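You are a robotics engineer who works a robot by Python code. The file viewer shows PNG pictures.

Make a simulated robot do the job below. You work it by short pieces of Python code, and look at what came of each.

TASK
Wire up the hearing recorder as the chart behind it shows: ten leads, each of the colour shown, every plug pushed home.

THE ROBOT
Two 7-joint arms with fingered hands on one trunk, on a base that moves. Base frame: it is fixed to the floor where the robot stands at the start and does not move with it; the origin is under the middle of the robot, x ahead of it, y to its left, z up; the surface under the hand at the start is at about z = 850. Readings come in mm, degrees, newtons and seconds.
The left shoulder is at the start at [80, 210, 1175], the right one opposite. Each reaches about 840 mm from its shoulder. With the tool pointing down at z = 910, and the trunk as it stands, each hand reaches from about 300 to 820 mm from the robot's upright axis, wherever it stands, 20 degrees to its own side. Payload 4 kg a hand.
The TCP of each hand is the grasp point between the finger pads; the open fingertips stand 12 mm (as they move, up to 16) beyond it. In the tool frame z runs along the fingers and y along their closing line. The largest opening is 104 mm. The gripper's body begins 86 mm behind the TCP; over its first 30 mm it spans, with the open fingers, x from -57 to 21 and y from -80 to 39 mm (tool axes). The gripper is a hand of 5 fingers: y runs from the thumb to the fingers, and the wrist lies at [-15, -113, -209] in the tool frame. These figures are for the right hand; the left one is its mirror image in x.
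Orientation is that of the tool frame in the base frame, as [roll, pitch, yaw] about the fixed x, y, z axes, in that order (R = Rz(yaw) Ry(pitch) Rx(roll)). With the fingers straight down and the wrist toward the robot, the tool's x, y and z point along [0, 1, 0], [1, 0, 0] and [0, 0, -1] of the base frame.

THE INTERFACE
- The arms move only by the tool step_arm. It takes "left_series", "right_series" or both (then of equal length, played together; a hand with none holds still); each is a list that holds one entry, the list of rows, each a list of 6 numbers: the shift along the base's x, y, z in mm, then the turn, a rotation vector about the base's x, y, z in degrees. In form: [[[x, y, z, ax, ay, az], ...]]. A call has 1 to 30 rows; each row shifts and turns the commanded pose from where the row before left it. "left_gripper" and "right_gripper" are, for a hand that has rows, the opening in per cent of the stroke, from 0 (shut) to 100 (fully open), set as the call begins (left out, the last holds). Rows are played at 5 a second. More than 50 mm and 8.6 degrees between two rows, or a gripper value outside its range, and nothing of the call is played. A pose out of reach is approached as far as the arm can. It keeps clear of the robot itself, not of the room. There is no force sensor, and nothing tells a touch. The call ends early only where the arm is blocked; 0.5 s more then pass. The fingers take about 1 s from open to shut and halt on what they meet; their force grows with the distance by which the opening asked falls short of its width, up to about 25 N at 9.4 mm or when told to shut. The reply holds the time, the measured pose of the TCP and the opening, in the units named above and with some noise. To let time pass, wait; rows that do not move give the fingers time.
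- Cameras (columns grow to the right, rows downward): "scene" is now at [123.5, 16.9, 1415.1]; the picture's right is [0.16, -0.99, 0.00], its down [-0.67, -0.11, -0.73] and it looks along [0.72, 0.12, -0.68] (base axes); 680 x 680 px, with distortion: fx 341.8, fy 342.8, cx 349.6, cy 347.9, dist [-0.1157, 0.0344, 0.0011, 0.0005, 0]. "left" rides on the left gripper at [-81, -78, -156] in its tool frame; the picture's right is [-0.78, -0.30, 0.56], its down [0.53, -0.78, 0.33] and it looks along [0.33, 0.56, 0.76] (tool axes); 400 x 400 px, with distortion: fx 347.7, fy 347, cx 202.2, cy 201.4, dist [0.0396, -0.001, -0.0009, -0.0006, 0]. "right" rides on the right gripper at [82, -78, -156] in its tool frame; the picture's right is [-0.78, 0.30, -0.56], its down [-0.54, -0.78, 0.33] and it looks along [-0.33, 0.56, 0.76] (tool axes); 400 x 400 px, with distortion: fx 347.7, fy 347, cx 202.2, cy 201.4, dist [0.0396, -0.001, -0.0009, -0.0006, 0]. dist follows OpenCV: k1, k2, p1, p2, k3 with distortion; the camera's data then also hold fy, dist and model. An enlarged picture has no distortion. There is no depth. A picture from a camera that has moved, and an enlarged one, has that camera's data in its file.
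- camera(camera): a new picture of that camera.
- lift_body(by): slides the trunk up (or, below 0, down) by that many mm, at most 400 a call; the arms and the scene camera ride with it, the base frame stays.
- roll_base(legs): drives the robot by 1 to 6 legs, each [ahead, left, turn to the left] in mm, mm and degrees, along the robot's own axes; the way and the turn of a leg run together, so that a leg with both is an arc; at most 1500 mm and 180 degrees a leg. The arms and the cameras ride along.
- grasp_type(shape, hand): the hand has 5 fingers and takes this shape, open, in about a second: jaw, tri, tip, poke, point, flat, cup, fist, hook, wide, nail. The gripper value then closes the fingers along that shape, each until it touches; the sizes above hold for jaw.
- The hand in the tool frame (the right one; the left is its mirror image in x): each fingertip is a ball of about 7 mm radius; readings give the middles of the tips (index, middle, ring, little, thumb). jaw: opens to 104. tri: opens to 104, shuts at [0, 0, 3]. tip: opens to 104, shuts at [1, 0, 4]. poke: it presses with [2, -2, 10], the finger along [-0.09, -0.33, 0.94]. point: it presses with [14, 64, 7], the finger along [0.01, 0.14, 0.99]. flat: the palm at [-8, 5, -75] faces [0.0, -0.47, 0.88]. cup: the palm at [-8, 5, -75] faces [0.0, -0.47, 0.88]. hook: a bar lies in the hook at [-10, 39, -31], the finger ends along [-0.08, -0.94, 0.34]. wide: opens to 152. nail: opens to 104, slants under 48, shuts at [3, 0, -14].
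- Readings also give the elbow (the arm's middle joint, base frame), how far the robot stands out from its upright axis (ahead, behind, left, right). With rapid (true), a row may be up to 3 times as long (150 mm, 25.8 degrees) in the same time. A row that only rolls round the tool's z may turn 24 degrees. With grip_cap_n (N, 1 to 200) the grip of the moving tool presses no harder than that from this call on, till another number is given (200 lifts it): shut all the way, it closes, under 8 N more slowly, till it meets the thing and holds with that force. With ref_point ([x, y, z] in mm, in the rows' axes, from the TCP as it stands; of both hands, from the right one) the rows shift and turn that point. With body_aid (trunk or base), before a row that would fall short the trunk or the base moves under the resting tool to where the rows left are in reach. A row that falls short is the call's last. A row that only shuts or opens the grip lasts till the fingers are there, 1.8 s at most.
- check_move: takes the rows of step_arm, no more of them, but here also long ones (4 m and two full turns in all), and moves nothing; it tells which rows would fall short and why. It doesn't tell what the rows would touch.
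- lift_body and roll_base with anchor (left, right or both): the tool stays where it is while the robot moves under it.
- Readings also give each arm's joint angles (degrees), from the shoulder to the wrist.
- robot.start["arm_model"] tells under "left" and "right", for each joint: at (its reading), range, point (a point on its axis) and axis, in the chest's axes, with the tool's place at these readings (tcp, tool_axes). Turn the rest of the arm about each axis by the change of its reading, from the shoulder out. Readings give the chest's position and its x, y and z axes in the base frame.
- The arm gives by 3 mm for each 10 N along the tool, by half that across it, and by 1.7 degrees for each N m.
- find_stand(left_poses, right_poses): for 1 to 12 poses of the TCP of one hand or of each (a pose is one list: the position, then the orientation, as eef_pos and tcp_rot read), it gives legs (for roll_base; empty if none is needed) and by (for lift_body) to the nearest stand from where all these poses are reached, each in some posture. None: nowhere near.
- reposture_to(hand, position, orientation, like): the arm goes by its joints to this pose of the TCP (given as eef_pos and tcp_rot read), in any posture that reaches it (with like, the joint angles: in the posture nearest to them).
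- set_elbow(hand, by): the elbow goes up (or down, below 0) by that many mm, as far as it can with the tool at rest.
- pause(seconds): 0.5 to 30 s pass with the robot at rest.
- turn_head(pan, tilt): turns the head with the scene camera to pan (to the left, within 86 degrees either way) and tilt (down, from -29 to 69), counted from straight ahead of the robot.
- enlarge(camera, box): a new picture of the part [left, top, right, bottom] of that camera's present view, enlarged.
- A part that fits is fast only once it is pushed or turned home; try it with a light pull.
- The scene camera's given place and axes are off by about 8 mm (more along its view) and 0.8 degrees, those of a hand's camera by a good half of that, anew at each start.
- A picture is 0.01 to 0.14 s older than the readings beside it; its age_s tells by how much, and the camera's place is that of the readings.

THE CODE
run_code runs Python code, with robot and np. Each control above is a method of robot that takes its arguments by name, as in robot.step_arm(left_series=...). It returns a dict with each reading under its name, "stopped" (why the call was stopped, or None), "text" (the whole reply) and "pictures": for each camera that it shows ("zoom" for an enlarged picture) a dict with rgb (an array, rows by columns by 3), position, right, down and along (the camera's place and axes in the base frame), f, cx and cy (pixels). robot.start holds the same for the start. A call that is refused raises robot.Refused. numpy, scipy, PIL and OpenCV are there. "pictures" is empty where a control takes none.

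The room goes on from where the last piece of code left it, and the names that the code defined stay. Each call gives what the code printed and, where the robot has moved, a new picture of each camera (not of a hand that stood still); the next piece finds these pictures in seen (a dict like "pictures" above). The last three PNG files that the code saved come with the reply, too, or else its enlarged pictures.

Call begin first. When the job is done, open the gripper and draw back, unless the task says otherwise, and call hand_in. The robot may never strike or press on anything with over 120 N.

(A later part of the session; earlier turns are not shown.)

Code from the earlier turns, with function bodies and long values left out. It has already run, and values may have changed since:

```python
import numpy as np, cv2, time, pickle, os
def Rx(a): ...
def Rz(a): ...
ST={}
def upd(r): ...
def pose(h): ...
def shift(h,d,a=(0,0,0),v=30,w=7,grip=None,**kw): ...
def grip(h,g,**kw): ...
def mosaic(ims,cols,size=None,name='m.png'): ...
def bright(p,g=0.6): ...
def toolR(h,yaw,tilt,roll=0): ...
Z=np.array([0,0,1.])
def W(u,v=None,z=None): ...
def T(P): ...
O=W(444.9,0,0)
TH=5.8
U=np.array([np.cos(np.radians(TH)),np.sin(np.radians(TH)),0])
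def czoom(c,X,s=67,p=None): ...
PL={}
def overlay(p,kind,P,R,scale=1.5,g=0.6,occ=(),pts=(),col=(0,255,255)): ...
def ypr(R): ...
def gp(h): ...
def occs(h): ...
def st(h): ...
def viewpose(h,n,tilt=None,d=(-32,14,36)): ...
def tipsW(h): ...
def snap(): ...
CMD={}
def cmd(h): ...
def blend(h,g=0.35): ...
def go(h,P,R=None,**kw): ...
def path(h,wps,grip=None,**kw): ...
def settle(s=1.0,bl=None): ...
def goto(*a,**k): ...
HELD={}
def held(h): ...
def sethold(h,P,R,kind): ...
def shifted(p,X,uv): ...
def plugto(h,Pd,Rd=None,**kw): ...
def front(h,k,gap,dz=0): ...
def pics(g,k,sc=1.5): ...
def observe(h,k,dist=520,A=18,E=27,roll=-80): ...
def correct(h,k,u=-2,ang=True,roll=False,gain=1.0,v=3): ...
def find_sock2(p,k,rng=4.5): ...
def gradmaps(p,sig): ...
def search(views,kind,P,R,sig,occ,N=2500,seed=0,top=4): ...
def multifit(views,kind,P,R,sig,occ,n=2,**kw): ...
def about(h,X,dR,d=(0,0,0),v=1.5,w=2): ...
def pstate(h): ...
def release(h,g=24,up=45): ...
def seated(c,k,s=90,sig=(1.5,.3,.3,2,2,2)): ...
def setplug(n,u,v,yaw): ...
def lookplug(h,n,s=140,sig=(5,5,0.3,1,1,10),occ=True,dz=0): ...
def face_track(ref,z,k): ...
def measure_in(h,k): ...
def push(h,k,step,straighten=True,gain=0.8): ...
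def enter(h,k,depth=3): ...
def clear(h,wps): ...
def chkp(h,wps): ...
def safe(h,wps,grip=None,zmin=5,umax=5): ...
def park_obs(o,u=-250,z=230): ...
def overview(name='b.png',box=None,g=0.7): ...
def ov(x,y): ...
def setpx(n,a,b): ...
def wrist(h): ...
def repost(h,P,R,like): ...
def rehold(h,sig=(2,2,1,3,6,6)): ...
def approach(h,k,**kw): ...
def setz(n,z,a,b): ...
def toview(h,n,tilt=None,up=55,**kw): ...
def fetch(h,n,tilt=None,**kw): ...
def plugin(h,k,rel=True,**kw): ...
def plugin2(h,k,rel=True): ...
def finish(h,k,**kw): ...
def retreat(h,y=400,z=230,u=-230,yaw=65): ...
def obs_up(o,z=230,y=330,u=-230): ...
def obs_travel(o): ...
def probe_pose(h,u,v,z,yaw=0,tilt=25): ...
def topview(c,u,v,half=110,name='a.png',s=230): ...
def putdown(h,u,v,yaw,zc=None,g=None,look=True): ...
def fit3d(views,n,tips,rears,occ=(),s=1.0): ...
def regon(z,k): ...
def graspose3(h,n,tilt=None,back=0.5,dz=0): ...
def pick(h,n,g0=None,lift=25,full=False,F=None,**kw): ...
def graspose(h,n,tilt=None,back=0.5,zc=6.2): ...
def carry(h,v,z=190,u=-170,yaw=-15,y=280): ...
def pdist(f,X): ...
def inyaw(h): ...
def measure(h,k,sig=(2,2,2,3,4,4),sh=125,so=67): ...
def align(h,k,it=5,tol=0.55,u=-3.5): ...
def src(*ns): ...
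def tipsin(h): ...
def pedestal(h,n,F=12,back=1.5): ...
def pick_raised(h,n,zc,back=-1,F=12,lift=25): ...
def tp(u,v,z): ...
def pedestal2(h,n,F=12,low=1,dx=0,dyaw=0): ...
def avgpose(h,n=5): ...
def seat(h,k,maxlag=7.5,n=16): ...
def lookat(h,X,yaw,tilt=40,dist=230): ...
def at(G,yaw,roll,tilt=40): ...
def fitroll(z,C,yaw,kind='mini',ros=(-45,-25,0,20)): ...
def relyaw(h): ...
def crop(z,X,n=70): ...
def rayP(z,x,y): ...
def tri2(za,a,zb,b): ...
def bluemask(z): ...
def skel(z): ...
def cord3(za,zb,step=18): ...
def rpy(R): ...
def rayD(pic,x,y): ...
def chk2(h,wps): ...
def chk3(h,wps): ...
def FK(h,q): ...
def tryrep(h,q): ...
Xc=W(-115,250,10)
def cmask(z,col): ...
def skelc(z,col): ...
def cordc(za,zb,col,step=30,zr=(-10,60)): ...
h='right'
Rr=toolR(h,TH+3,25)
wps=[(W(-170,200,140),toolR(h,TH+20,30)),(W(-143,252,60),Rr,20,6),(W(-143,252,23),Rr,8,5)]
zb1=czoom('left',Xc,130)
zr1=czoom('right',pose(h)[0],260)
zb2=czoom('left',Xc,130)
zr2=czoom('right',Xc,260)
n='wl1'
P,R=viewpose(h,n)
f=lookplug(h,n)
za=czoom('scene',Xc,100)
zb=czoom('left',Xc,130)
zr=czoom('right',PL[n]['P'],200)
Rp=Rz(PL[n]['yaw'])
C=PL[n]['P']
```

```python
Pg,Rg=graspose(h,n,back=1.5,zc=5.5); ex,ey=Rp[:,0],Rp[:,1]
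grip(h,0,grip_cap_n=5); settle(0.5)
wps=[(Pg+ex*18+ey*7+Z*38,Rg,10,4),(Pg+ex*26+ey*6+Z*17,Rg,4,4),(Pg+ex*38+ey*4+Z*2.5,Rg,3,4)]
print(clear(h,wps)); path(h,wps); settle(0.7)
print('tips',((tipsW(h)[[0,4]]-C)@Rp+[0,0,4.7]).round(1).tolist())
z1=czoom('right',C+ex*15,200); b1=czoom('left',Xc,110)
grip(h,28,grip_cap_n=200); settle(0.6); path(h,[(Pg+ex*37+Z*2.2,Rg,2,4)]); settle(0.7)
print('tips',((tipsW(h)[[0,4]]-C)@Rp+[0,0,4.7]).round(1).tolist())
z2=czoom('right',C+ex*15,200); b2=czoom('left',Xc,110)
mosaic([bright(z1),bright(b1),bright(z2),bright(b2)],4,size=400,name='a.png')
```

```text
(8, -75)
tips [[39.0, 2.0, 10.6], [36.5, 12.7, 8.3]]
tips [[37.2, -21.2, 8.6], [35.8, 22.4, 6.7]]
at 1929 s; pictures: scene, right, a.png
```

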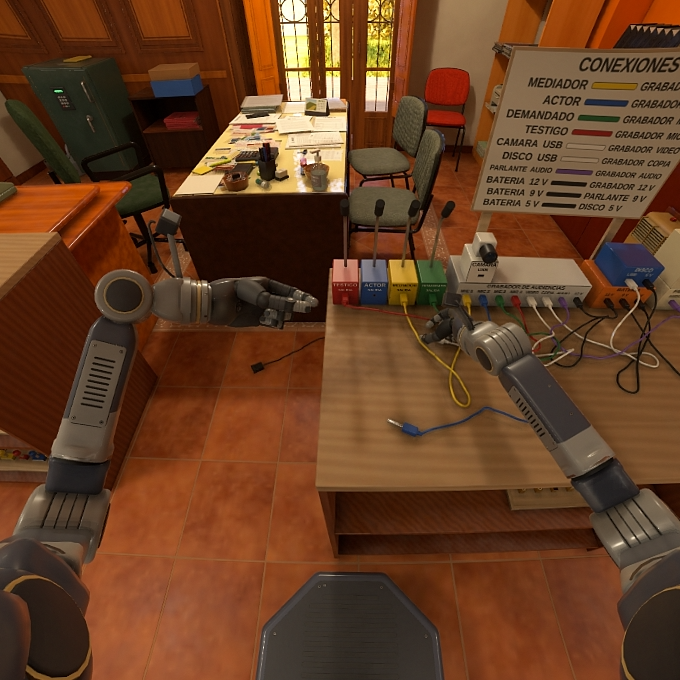

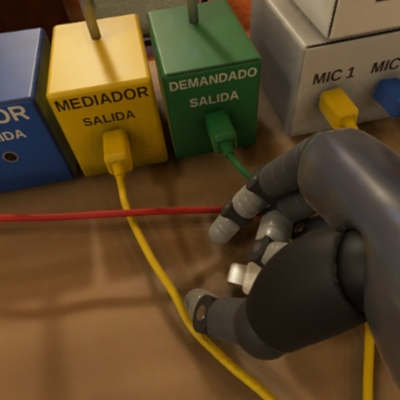

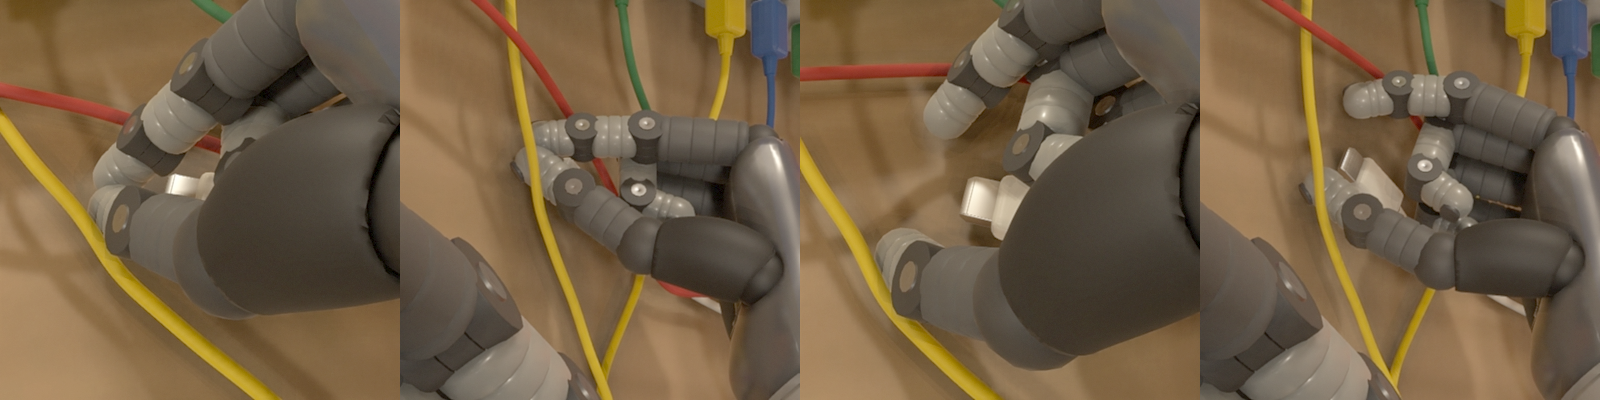

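```python
path(h,[(Pg+Z*1.8,Rg,4,4),(Pg,Rg,1.5,4)]); settle(0.7)
print('tips',((tipsW(h)[[0,4]]-C)@Rp+[0,0,4.7]).round(1).tolist())
kind='usb'; f=PL[n]['fit']
z0=czoom(h,f['P']-6*f['R'][:,0],130); g=multifit([z0],kind,f['P'],f['R'],(2,2.5,0.5,3,2,5),occs(h)); print('before',((tipsW(h)[[0,4]]-g['P'])@g['R']).round(1).tolist(),g['q'],ypr(g['R']).round(1))
i0=overlay(z0,kind,g['P'],g['R'],1.2,occ=occs(h)); b1=czoom('left',Xc,110)
mosaic([i0,bright(b1)],2,size=520,name='a.png')
```

```text
tips [[-0.4, -18.8, 8.6], [-1.8, 24.7, 6.7]]
before [[-15.8, -20.0, 4.7], [-17.3, 23.5, 1.3]] [0.85] [62.3  0.   1.9]
at 1932 s; pictures: scene, right, a.png
```

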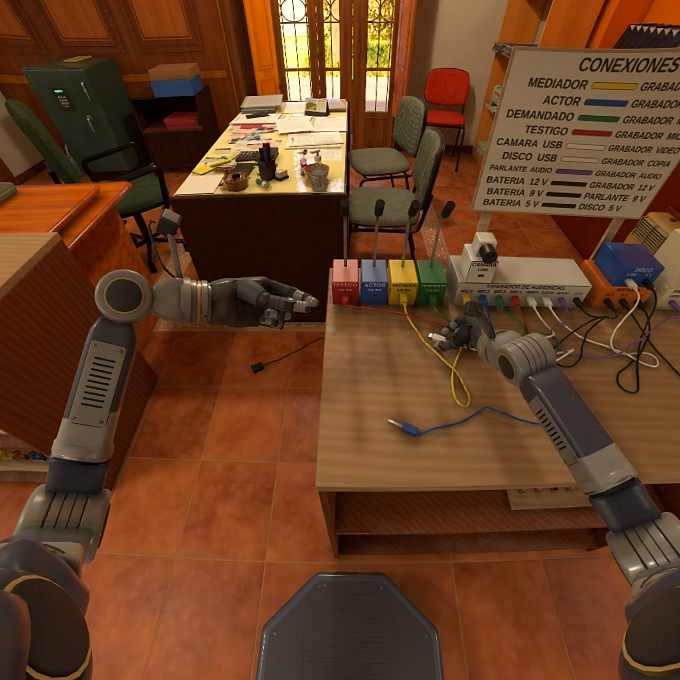

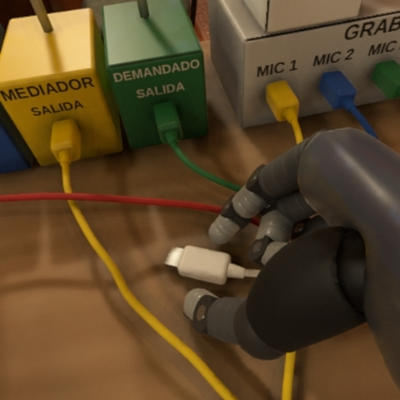

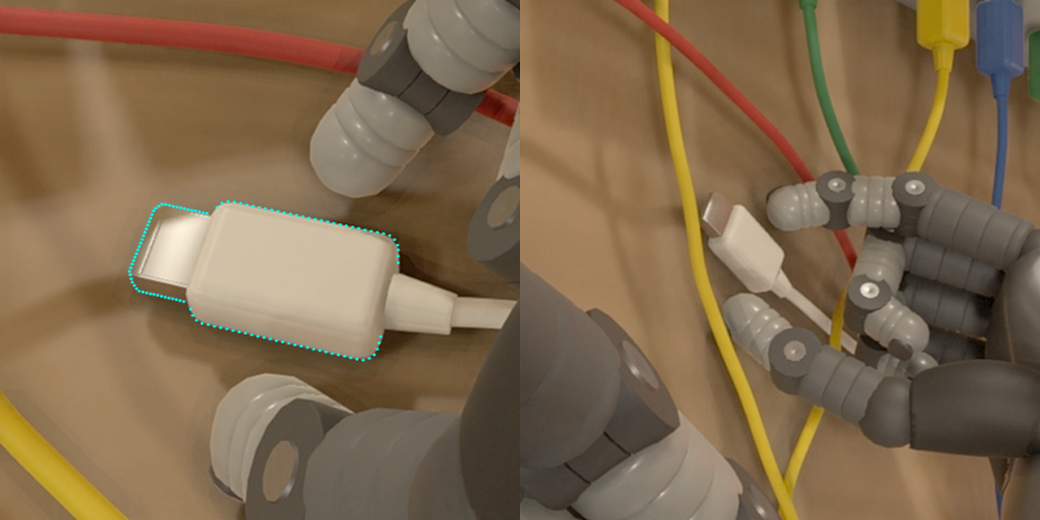

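```python
shift(h,Z*2.5,v=1.5); settle(0.5); Pa,Ta=avgpose(h,3); t=(Ta-g['P'])@Rp; print(t.round(1).tolist())
shift(h,-ey*t[:,1].mean()*0.8,v=1.5); settle(0.5); shift(h,-Z*2.5,v=1.5); settle(0.6); Pa,Ta=avgpose(h,3); print(((Ta-g['P'])@Rp).round(1).tolist())
grip(h,0,grip_cap_n=9); settle(0.8); Pa,Ta=avgpose(h,3); print('closed',((Ta-g['P'])@Rp).round(1).tolist(),ST['right_gripper_width'])
zr=czoom(h,g['P']-6*g['R'][:,0],115); g=multifit([zr],kind,g['P'],g['R'],(2,2.5,0.5,3,2,5),occs(h)); sethold(h,g['P'],g['R'],kind); HELD[h]['name']=n
shift(h,Z*10-U*3,v=4); settle(0.6,h); g=rehold(h); print('tips',tipsin(h).tolist(),'ypr',ypr(g['R']).round(1))
b1=czoom('left',Xc,110); mosaic([g['im'],bright(b1)],2,size=520,name='a.png')
```

```text
[[-15.4, -21.7, 6.0], [-16.8, 21.9, 4.0]]
[[-14.6, -21.4, 2.4], [-16.0, 22.1, 0.4]]
closed [[-16.0, -15.8, 2.2], [-16.4, 11.8, 1.2]] 14.1
rehold q [0.61] turned [0.5 6.8 2.6] shift [ 0.8  2.8 -2. ] w 12.7
tips [[-16.9, -14.0, 3.8], [-17.3, 6.6, 3.7]] ypr [66.4 -6.8  3.2]
at 1944 s; pictures: scene, right, a.png
```

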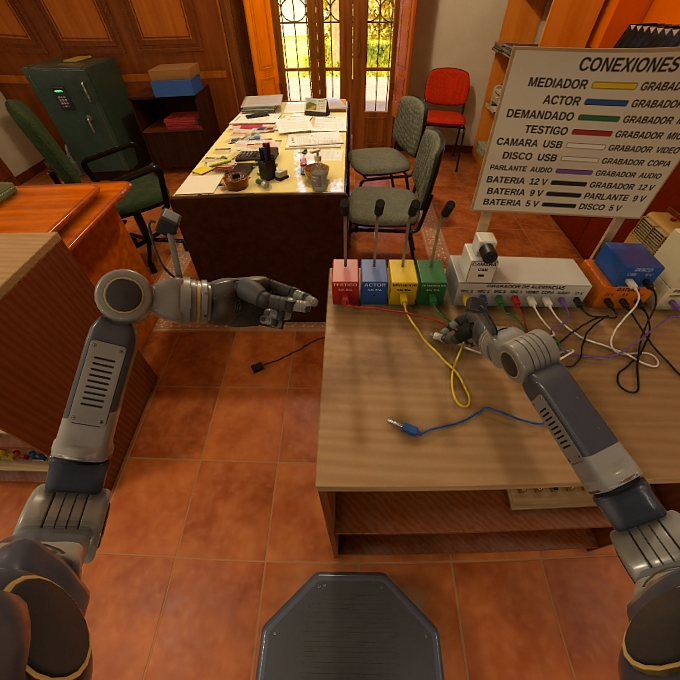

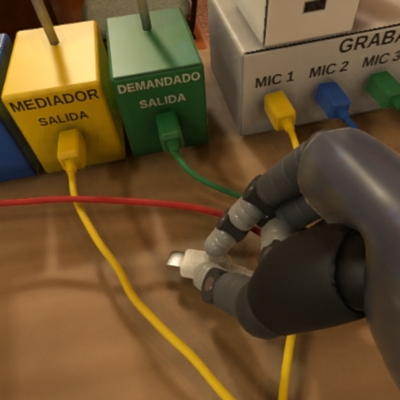

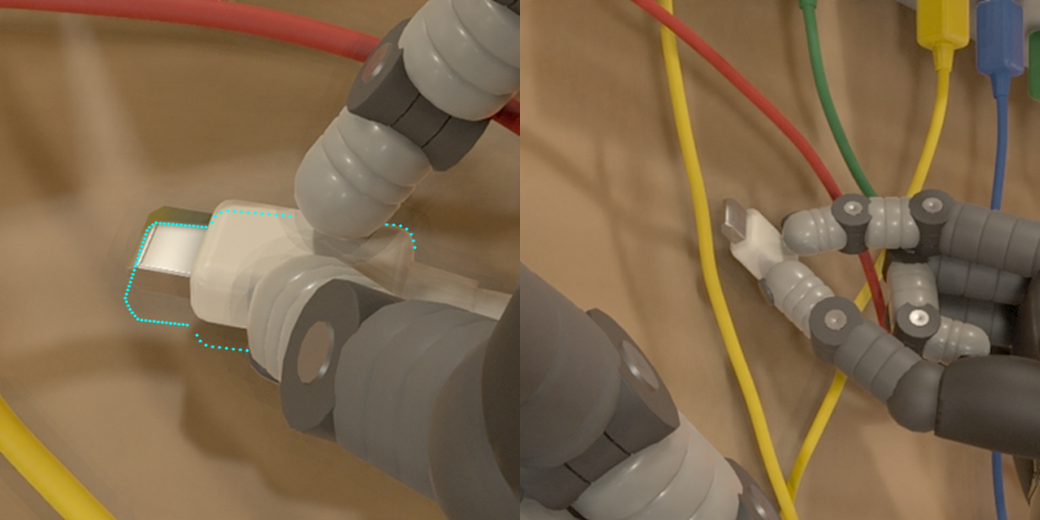

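```python
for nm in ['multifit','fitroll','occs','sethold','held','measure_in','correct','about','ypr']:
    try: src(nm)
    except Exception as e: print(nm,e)
Ph,Rh=held(h); zr=czoom(h,Ph-6*Rh[:,0],115); zl=czoom('left',Ph-6*Rh[:,0],67); print(ST['right_fingertips'],ST['right_gripper_width'])
mosaic([bright(zr),bright(zl)],2,size=640,name='a.png')
```

```text
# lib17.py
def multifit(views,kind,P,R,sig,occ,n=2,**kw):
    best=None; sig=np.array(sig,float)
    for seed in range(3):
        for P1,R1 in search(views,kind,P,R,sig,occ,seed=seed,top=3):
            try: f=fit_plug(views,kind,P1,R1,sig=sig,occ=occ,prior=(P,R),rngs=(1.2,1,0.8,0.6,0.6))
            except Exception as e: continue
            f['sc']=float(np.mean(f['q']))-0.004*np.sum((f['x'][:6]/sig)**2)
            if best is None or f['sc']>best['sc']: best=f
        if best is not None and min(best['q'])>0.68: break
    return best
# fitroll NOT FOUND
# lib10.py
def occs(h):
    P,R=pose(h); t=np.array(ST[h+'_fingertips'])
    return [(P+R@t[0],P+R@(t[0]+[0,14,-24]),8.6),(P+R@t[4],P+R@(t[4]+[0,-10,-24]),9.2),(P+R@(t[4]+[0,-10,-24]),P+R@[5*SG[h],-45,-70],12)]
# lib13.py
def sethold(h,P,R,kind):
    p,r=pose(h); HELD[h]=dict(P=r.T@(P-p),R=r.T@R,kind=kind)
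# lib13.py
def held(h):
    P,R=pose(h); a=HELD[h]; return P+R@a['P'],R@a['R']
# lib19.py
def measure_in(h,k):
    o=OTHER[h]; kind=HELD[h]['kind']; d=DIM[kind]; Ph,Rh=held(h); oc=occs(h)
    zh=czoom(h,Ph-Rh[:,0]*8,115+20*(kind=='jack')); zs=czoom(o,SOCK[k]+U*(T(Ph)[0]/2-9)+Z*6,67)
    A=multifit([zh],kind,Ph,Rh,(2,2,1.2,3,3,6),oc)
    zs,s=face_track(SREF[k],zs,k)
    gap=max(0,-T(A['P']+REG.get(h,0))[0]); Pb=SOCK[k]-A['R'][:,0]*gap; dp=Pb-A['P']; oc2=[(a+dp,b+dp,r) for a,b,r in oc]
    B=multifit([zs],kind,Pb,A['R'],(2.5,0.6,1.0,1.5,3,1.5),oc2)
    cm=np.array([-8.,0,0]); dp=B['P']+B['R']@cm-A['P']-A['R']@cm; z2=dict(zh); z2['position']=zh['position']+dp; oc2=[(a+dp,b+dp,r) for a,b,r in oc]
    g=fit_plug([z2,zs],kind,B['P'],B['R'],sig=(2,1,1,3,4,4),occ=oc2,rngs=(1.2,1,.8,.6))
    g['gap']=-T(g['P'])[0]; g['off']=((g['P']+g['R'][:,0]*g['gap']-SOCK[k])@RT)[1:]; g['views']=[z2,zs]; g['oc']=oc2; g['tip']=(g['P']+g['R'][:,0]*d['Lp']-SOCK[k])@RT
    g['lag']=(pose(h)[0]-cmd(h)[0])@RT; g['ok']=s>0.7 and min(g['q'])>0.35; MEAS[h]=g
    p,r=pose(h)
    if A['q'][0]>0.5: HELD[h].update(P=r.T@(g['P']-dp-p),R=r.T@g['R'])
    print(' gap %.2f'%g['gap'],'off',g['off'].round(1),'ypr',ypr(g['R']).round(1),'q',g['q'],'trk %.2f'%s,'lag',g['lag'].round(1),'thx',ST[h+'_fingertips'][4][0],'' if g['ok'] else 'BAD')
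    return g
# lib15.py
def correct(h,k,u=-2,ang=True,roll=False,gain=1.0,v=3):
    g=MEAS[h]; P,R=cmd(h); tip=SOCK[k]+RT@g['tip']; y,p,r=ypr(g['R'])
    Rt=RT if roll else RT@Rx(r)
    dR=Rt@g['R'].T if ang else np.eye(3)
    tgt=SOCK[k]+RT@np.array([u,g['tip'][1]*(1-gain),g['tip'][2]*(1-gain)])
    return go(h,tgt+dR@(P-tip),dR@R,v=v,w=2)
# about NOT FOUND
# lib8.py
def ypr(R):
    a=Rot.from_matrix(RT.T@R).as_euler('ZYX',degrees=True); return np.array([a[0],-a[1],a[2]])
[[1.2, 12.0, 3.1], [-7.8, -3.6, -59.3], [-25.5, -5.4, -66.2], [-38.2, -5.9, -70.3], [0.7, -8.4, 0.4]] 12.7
at 1944 s; pictures: a.png
```

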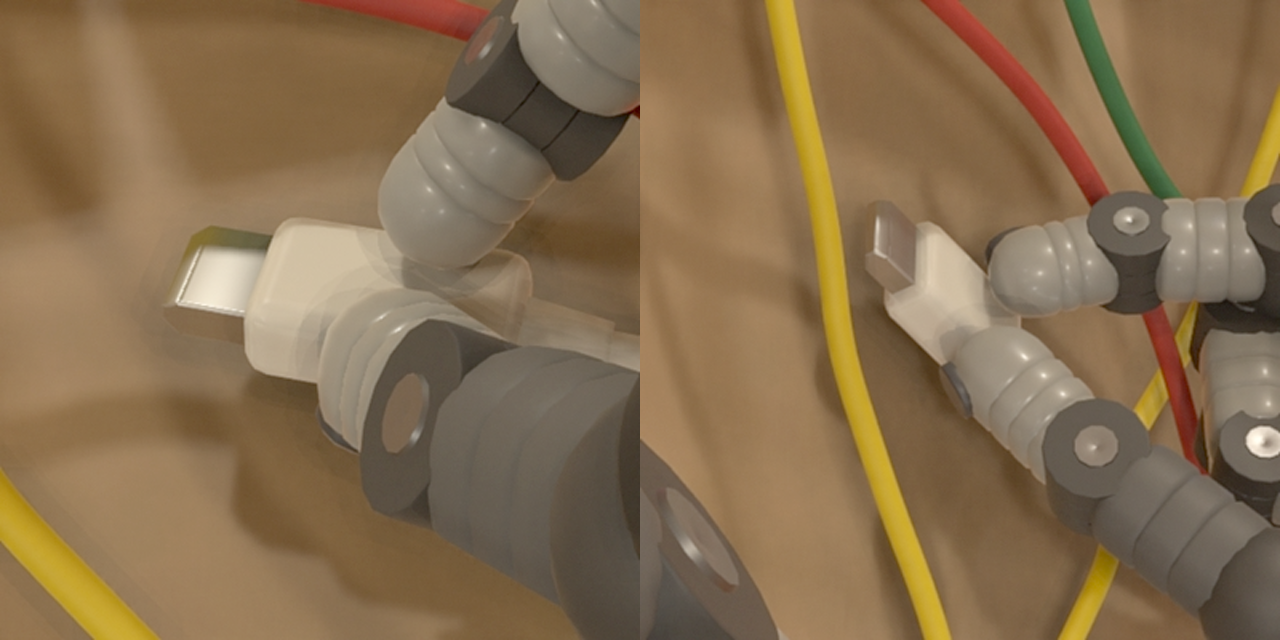

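```python
settle(1.0); print(ST['right_fingertips'],ST['right_gripper_width'])
Ph,Rh=held(h); zr=czoom(h,Ph-6*Rh[:,0],115); zl=czoom('left',Ph-6*Rh[:,0],67); res=[]
for ro in (-90,-60,-30,0,30,60):
    R0=Rz(PL[n]['yaw'])@Rx(ro); g=multifit([zr,zl],'usb',Ph,R0,(3,3,3,12,8,8),occs(h)); res.append(g)
    print(ro,ypr(g['R']).round(1),T(g['P']).round(1),g['q'],((tipsW(h)[[0,4]]-g['P'])@g['R']).round(1).tolist())
g=max(res,key=lambda g:np.mean(g['q']))
mosaic([overlay(zr,'usb',g['P'],g['R'],1.5,occ=occs(h)),overlay(zl,'usb',g['P'],g['R'],1.5,occ=occs(h))],2,size=600,name='a.png')
```

```text
[[1.2, 12.0, 3.1], [-7.8, -3.6, -59.3], [-25.5, -5.4, -66.2], [-38.2, -5.9, -70.3], [0.7, -8.4, 0.4]] 12.7
-90 [ 63.6  -0.6 -75.2] [-109.6  266.5   11.6] [0.59 0.53] [[-18.0, -9.3, -9.4], [-19.3, -5.1, 10.7]]
-60 [ 62.6   1.2 -74.1] [-111.2  265.2   12.9] [0.53 0.55] [[-15.6, -9.0, -10.5], [-17.3, -4.5, 9.6]]
-30 [ 58.5 -12.8 -29.6] [-106.2  265.     4.4] [0.73 0.46] [[-19.9, -12.9, 4.0], [-23.2, 4.6, 14.3]]
0 [62.5 -4.5 17.5] [-108.3  265.     8.1] [0.82 0.6 ] [[-17.7, -6.7, 11.5], [-19.5, 13.1, 6.2]]
30 [61.6 -6.  18.4] [-108.2  265.     8.1] [0.79 0.6 ] [[-17.8, -6.9, 11.2], [-19.9, 12.8, 5.6]]
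60 [60.8 -4.1 61.3] [-118.3  259.4    9. ] [0.71 0.49] [[-7.6, -0.1, 18.6], [-9.9, 10.5, 1.2]]
at 1945 s; pictures: scene, a.png
```

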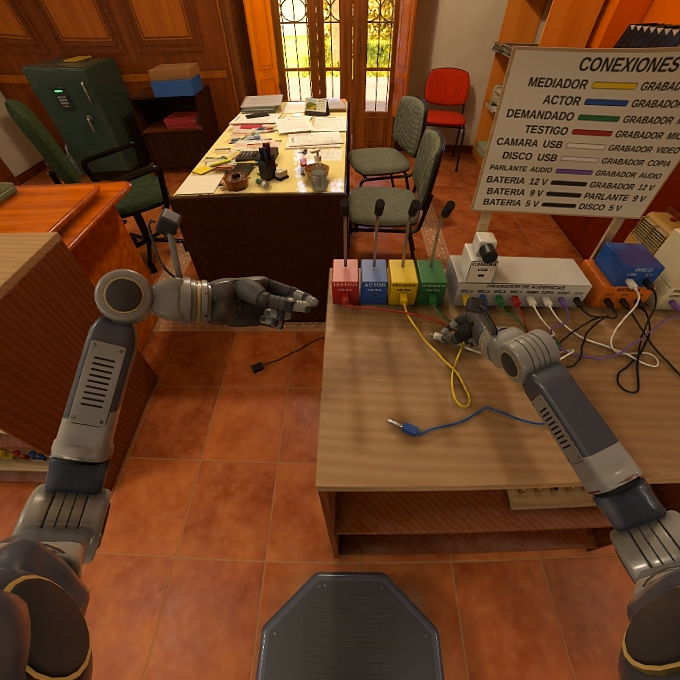

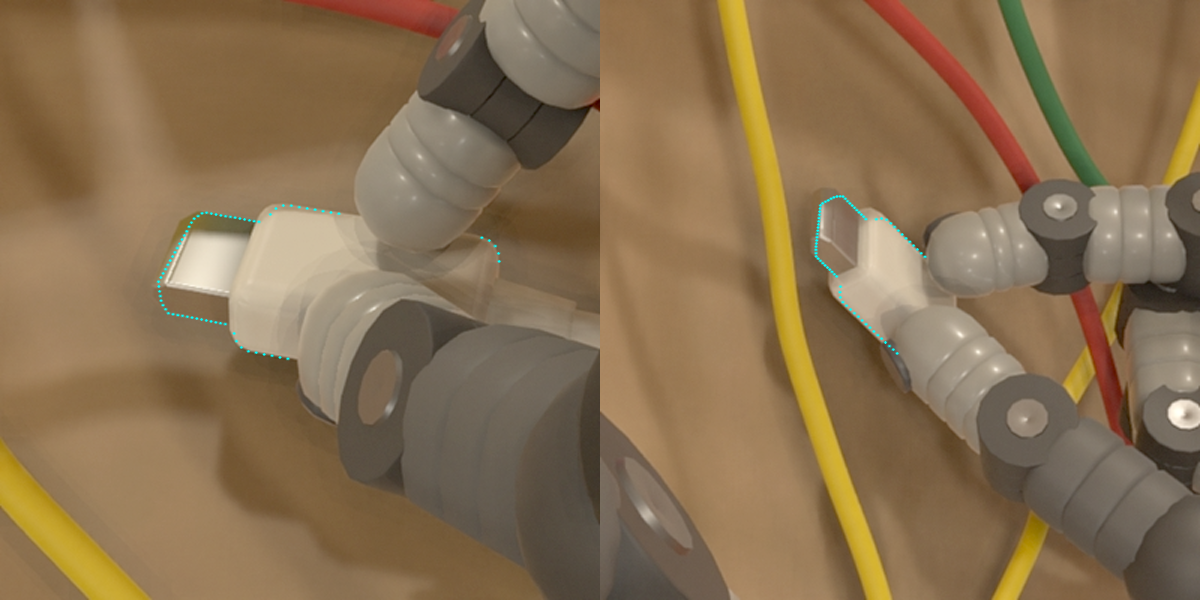

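```python
shift(h,-Z*5+U*1.5,v=2.5); grip(h,28,grip_cap_n=200); settle(0.5); HELD.pop(h,None); path(h,[(Pg+Z*3,Rg,2,4)]); settle(0.8)
f=lookplug(h,n,s=130,sig=(4,4,0.3,1,1,8)); b1=czoom('left',Xc,110); Pa,Ta=avgpose(h,3); print(((Ta-f['P'])@f['R']).round(1).tolist())
mosaic([f['im'],bright(b1)],2,size=520,name='a.png')
```

```text
wl1 C [-114.9  254.     4.6] ypr [67.2 -0.1  0.1] q [0.89] [135] moved [-2.1  2.1 -0.1]
[[-19.0, -24.1, 4.9], [-14.7, 19.7, 3.6]]
at 1951 s; pictures: scene, right, a.png
```

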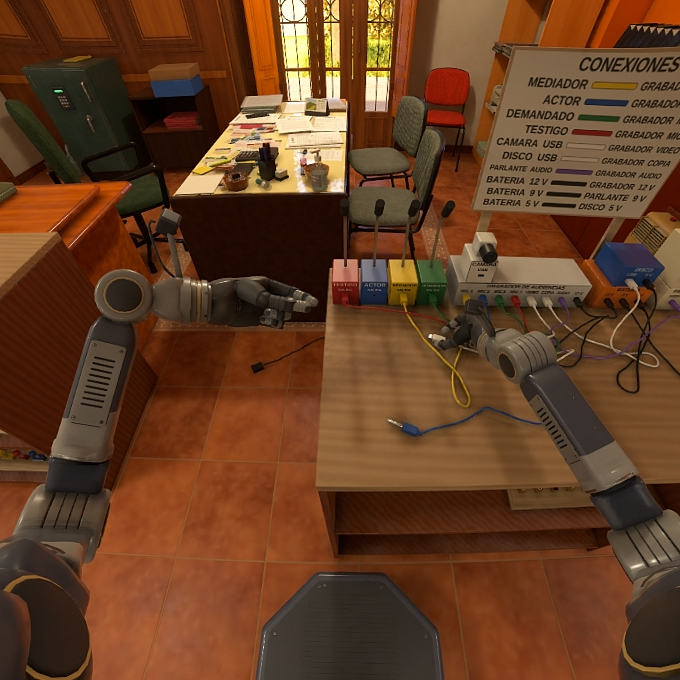

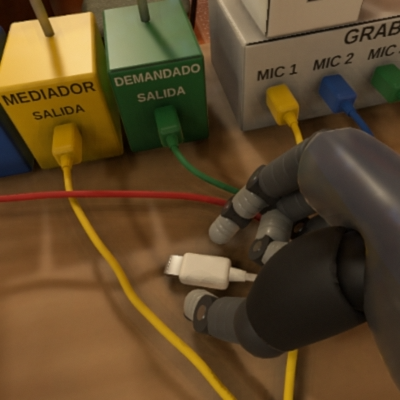

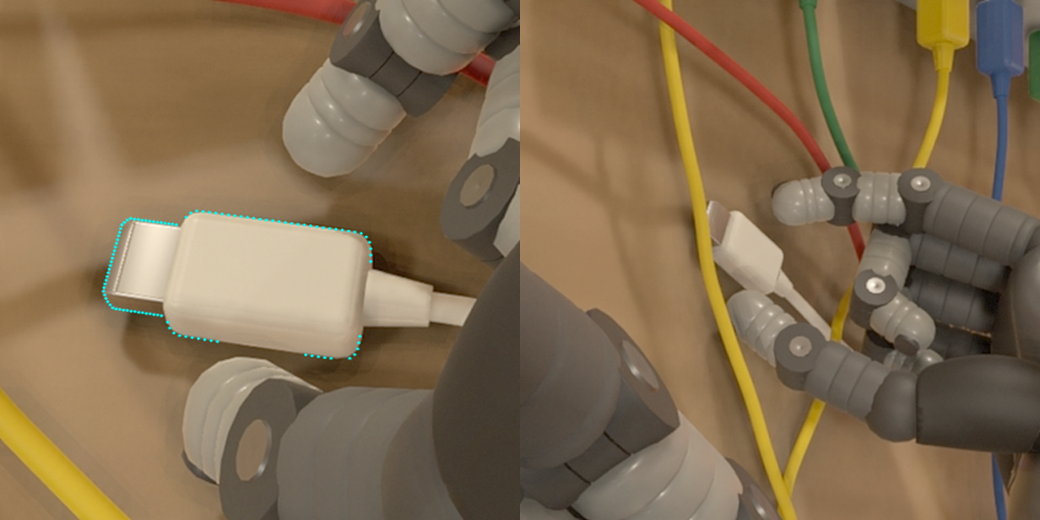

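```python
Rp=Rz(PL[n]['yaw']); ex,ey=Rp[:,0],Rp[:,1]
Rg=toolR(h,PL[n]['yaw'],40,0); G=PL[n]['P']-ex*19.8; G[2]=O[2]+5.2; Pg=G-Rg@gp(h)
path(h,[(Pg+Z*3.5,Rg,3,2)]); settle(0.6); Pa,Ta=avgpose(h,3); t=(Ta-f['P'])@f['R']; print(t.round(1).tolist())
shift(h,-ey*t[:,1].mean()*0.8+ex*(-33-t[:,0].mean())*0.8,v=1.5); settle(0.5); shift(h,-Z*3.5,v=1.5); settle(0.6); Pa,Ta=avgpose(h,3); print(((Ta-f['P'])@f['R']).round(1).tolist())
grip(h,0,grip_cap_n=8); settle(0.8); Pa,Ta=avgpose(h,3); print('closed',((Ta-f['P'])@f['R']).round(1).tolist(),ST['right_gripper_width'])
zr=czoom(h,f['P']-6*f['R'][:,0],115); g=multifit([zr],'usb',f['P'],f['R'],(2,2.5,0.5,4,2,5),occs(h)); sethold(h,g['P'],g['R'],'usb'); HELD[h]['name']=n
shift(h,Z*14-U*3,v=4); settle(0.6,h); g=rehold(h,sig=(2,2,2,8,8,8)); print('tips',tipsin(h).tolist(),'ypr',ypr(g['R']).round(1))
b1=czoom('left',Xc,110); mosaic([g['im'],bright(b1)],2,size=520,name='a.png')
```

```text
[[-30.8, -20.2, 4.6], [-31.5, 23.4, 4.0]]
[[-33.7, -22.8, 1.3], [-34.3, 20.7, 2.2]]
closed [[-31.9, -3.0, 1.3], [-34.2, 4.5, 1.6]] 0.0
rehold q [0.86] turned [-19.3   4.4   5.8] shift [-4.3  5.8 -6.4] w 0.0
tips [[-33.1, -10.3, 1.3], [-34.6, -1.2, 2.3]] ypr [ 72.   -4.6 -19.3]
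at 1968 s; pictures: scene, right, a.png
```

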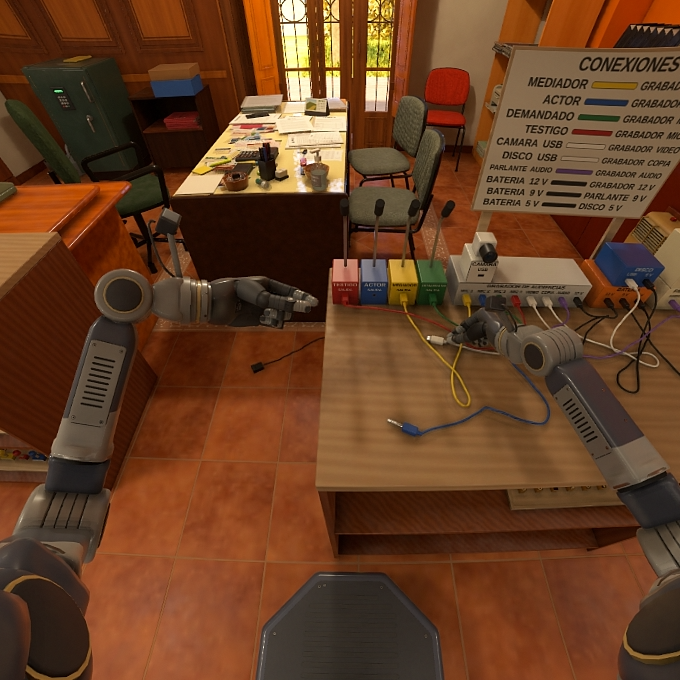

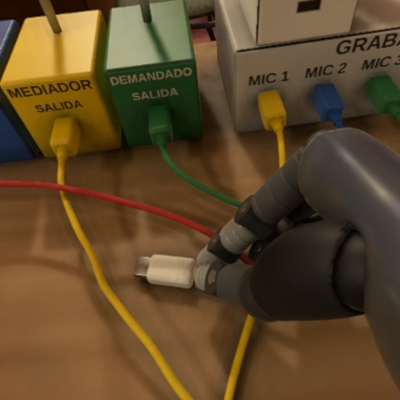

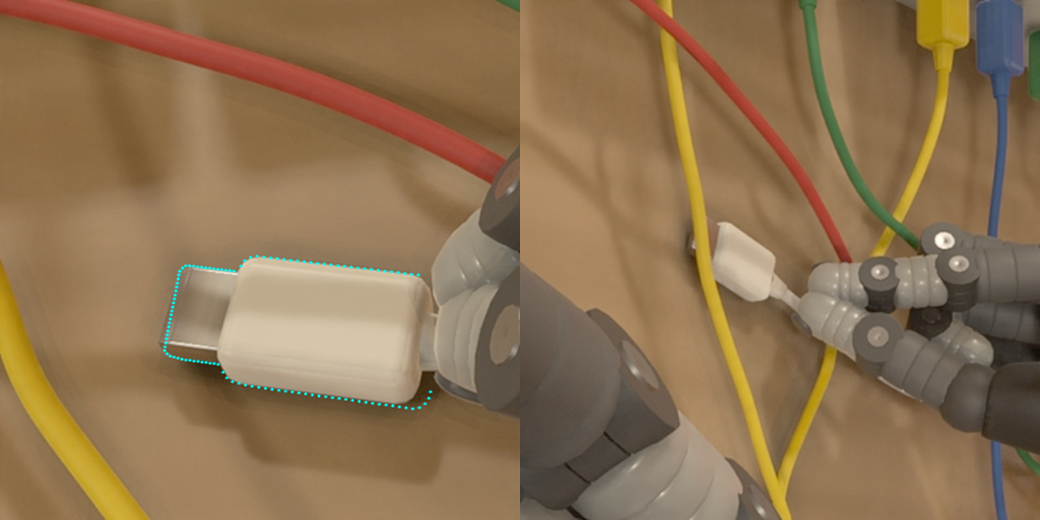

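```python
Ph,Rh=held(h); zr=czoom(h,Ph-10*Rh[:,0],130); zl=czoom('left',Ph-10*Rh[:,0],67)
g=multifit([zr,zl],'usb',Ph,Rh,(4,4,4,12,10,8),occs(h)); print(ypr(g['R']).round(1),T(g['P']).round(1),g['q'],T(tipsW(h)[[0,4]]).round(1).tolist())
shift(h,Z*12,v=4); settle(0.8,h)
zr2=czoom(h,Ph-10*Rh[:,0],130); zl2=czoom('left',Ph-10*Rh[:,0],67)
mosaic([bright(zr),bright(zl),bright(zr2),bright(zl2)],4,size=400,name='a.png')
```

```text
[ 72.4  -4.4 -24.2] [-116.8  268.8   10.8] [0.91 0.41] [[-119.2, 234.5, 19.8], [-128.1, 235.6, 17.9]]
at 1976 s; pictures: scene, right, a.png
```

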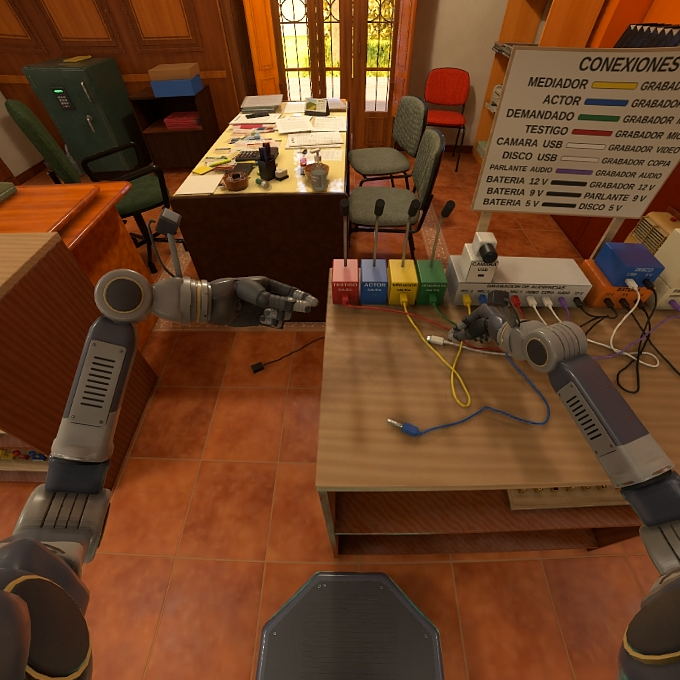

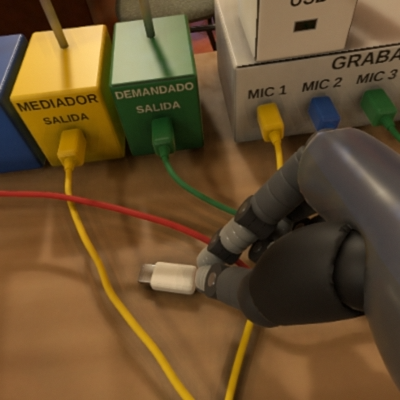

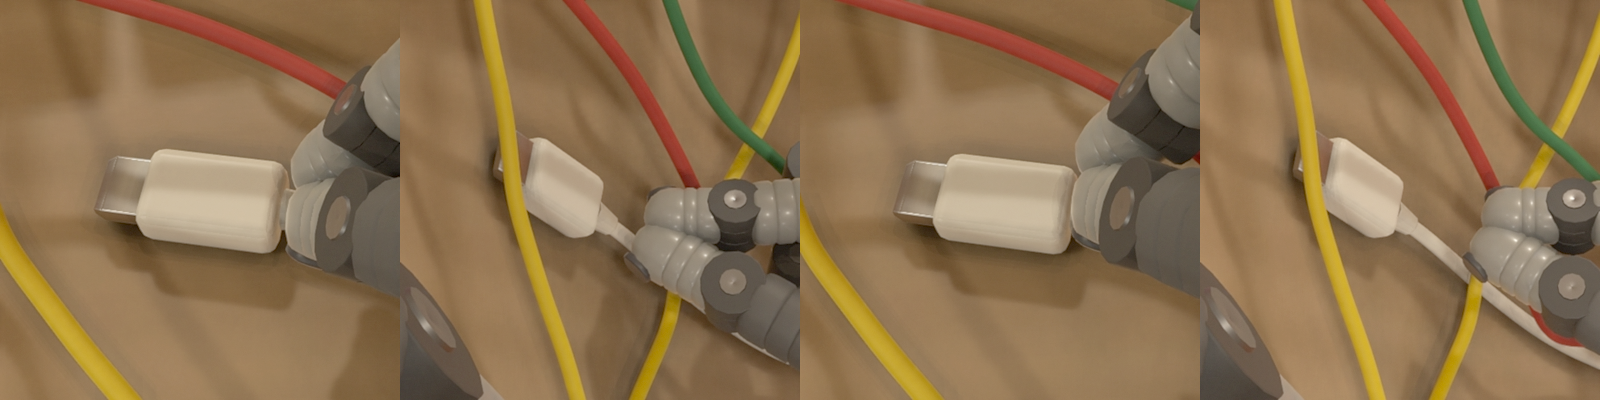

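```python
HELD.pop(h,None); P,R=viewpose(h,n); path(h,[(cmd(h)[0]+Z*15,None,6,4),(P+Z*8,R,8,4)]); grip(h,28,grip_cap_n=200); settle(1.0,h)
zr=czoom(h,g['P']-18*g['R'][:,0],150); zl=czoom('left',g['P']-25*g['R'][:,0],67); zs=czoom('scene',g['P']-20*g['R'][:,0],67)
best=None
for ro in (-35,-20,0):
  for vs,nm in (([zr],'r'),([zl],'l'),([zs],'s')):
    R0=Rz(TH+72)@Rx(ro); P0=g['P'].copy(); P0[2]=O[2]+4.7+8*abs(np.sin(np.radians(ro)))*0.8
    f_=multifit(vs,'usb',P0,R0,(5,5,1,10,6,8),occs(h)); print(ro,nm,ypr(f_['R']).round(1),T(f_['P']).round(1),f_['q'])
mosaic([bright(zr),bright(zl),bright(zs)],3,size=520,name='a.png')
```

```text
-35 r [ 73.   -3.1 -35.3] [-115.3  271.4    8.2] [0.84]
-35 l [ 73.2  -1.3 -24.4] [-114.5  279.6    7.1] [0.64]
-35 s [ 72.9  -1.6 -42. ] [-116.8  272.9    7.3] [0.77]
-20 r [ 73.7  -1.5 -13.5] [-114.7  272.     7.2] [0.89]
-20 l [74.9  1.1 -2.5] [-114.2  279.5    6.5] [0.77]
-20 s [74.5 -0.4  2.3] [-116.5  272.6    6.7] [0.87]
0 r [74.5  0.2  0.4] [-113.5  272.4    5. ] [0.92]
0 l [74.4  0.4 -0.6] [-113.5  277.2    4.5] [0.78]
0 s [74.7 -0.2  2.1] [-114.8  271.6    4.7] [0.9]
at 1982 s; pictures: scene, right, a.png
```

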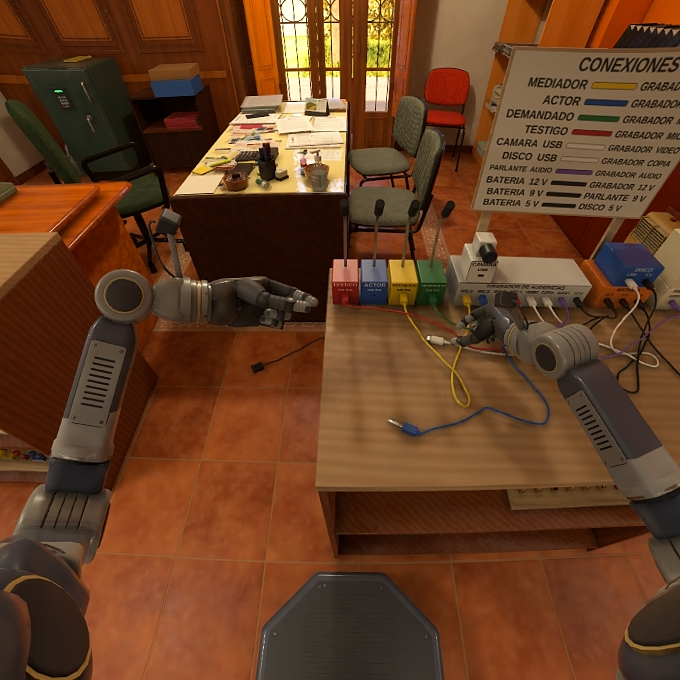

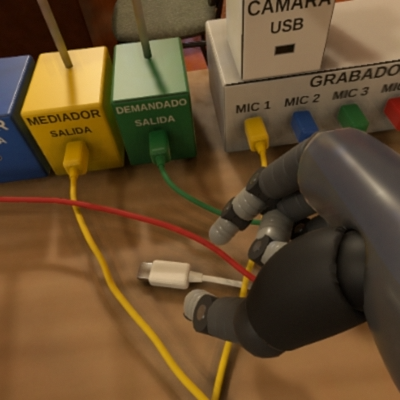

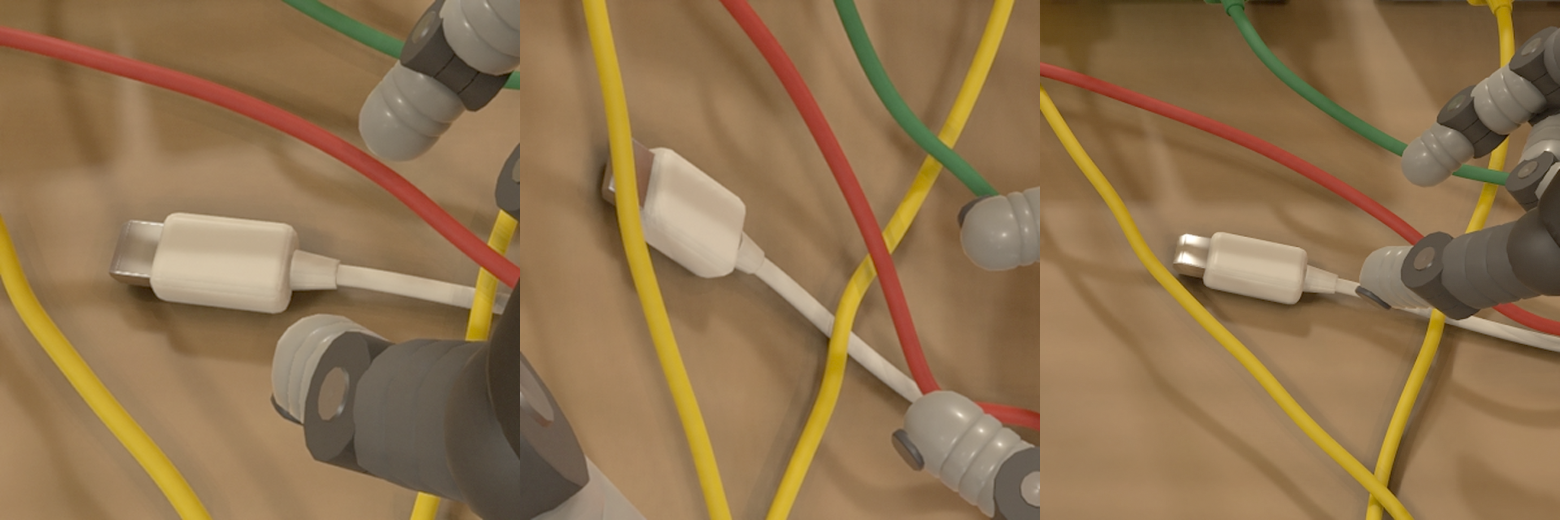

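```python
ims=[]
for vs,nm in (([zr],'r'),([zl],'l'),([zs],'s')):
    R0=Rz(TH+74)@Rx(90); P0=W(-116,272,8.25)
    f_=multifit(vs,'usb',P0,R0,(5,5,0.3,3,2,8),occs(h)); print(nm,ypr(f_['R']).round(1),T(f_['P']).round(1),f_['q']); ims.append(overlay(vs[0],'usb',f_['P'],f_['R'],1.2,occ=occs(h)))
    if nm=='r': f90=f_
mosaic(ims,3,size=520,name='a.png')
```

```text
r [74.6 -4.2 87.6] [-115.9  273.3   -3.2] [0.56]
l [73.7 15.6 90.1] [-113.5  280.2    9.8] [0.45]
s [73.7 -1.1 90.7] [-115.8  272.5    5.9] [0.83]
at 1982 s; pictures: a.png
```

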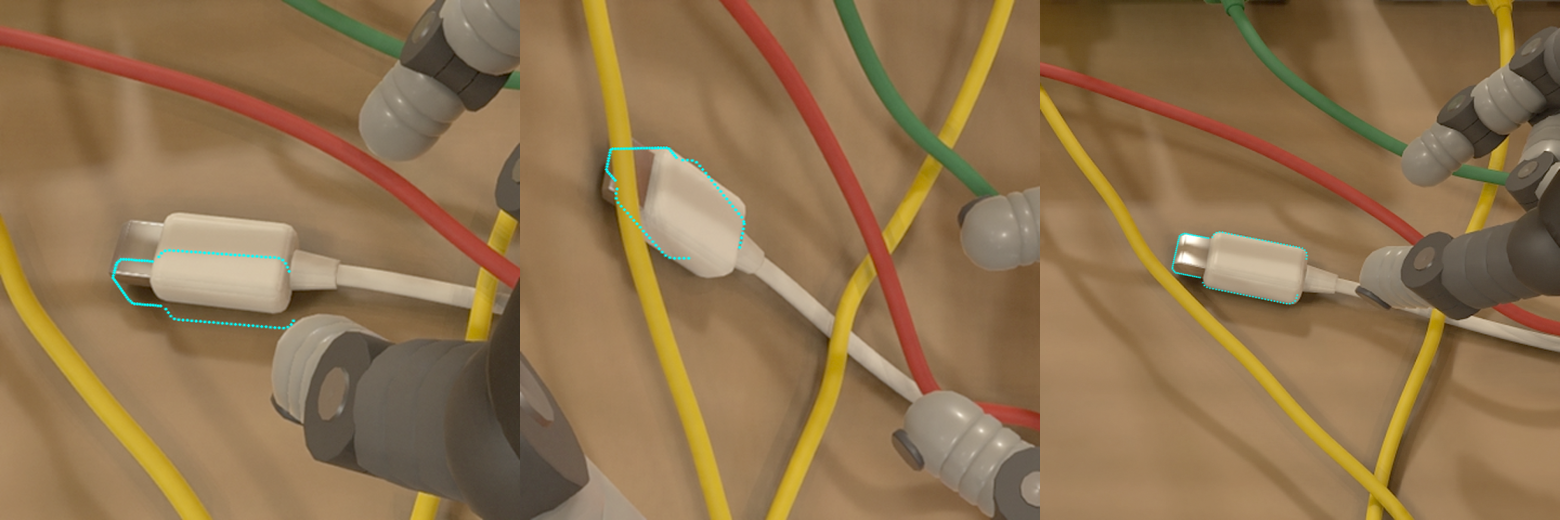

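```python
setplug(n,-117.1,259.5,74.5); f=lookplug(h,n,sig=(3,3,0.3,1,1,5)); Rp=Rz(PL[n]['yaw']); C=PL[n]['P']; ex,ey=Rp[:,0],Rp[:,1]
zr=czoom('right',C,200); zb=czoom('left',Xc,130)
for col in('red','yellow'):
    c=cordc(zr,zb,col,step=25,zr=(0,32)); print(col,[(((W(*x)-C)@Rp)+[0,0,4.7]).round().tolist() for x in c])
Rn=toolR(h,PL[n]['yaw'],0,0); safe(h,[(C+Z*85,Rn,12,5)]); 
upd(robot.grasp_type(shape='nail',hand='right')); CMD.clear()
for gq in (26,16,8,0):
    grip(h,gq,grip_cap_n=5); settle(0.6); print(gq,ST['right_gripper_width'],ST['right_fingertips'])
grip(h,25); settle(0.6,h); st(h)
mosaic([bright(czoom('right',pose(h)[0],200)),bright(czoom('left',pose(h)[0]-Z*20,160)),bright(czoom('scene',pose(h)[0],120))],3,size=520,name='a.png')
```

```text
wl1 C [-116.9  259.5    4.7] ypr [74.4  0.   0. ] q [0.9] [155] moved [0.2 0.  0. ]
red [[94.0, -51.0, 8.0], [71.0, -38.0, 26.0], [59.0, -34.0, 29.0], [49.0, -33.0, 28.0], [41.0, -34.0, 26.0], [31.0, -32.0, 24.0], [22.0, -31.0, 24.0], [13.0, -29.0, 23.0], [4.0, -28.0, 21.0], [-5.0, -26.0, 21.0], [-14.0, -23.0, 20.0], [-22.0, -19.0, 19.0], [-30.0, -15.0, 19.0], [-37.0, -11.0, 19.0], [-44.0, -5.0, 19.0], [-51.0, -1.0, 17.0]]
yellow [[84.0, -46.0, 29.0], [75.0, -33.0, 27.0], [68.0, -24.0, 26.0], [61.0, -16.0, 24.0], [54.0, -7.0, 24.0], [48.0, -0.0, 22.0], [41.0, 7.0, 20.0], [36.0, 15.0, 19.0], [31.0, 21.0, 18.0], [24.0, 26.0, 17.0], [17.0, 31.0, 16.0], [11.0, 36.0, 14.0], [4.0, 41.0, 14.0], [-2.0, 46.0, 13.0], [-11.0, 55.0, 29.0], [-15.0, 59.0, 25.0], [-18.0, 60.0, 10.0], [-42.0, 56.0, 0.0], [-43.0, 49.0, 1.0], [-45.0, 41.0, 2.0], [-51.0, 9.0, 4.0], [-52.0, -1.0, 4.0], [-54.0, -11.0, 5.0]]
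26 26.7 [[1.9, 20.5, -13.7], [-9.6, -3.9, -47.7], [-25.0, -7.7, -55.8], [-36.7, -8.4, -61.3], [2.3, -21.4, -15.0]]
16 17.5 [[3.2, 15.8, -15.0], [-9.6, -3.9, -47.7], [-25.5, -6.8, -55.2], [-36.1, -7.9, -61.5], [2.5, -16.4, -15.2]]
8 8.0 [[2.3, 11.8, -12.7], [-8.9, -4.7, -46.5], [-24.6, -6.9, -55.2], [-37.0, -8.3, -62.4], [2.0, -12.6, -14.9]]
0 0.0 [[4.8, 4.4, -13.3], [-9.2, -4.1, -53.4], [-25.4, -7.6, -60.1], [-35.7, -8.2, -66.8], [3.3, -6.8, -15.2]]
right tcp [-116.4  261.8   89.5] w 25.2 q [ 34.  75. -77.  81.  41. -81.  59.] elb [-432.   57.  242.]
at 1995 s; pictures: scene, right, a.png
```

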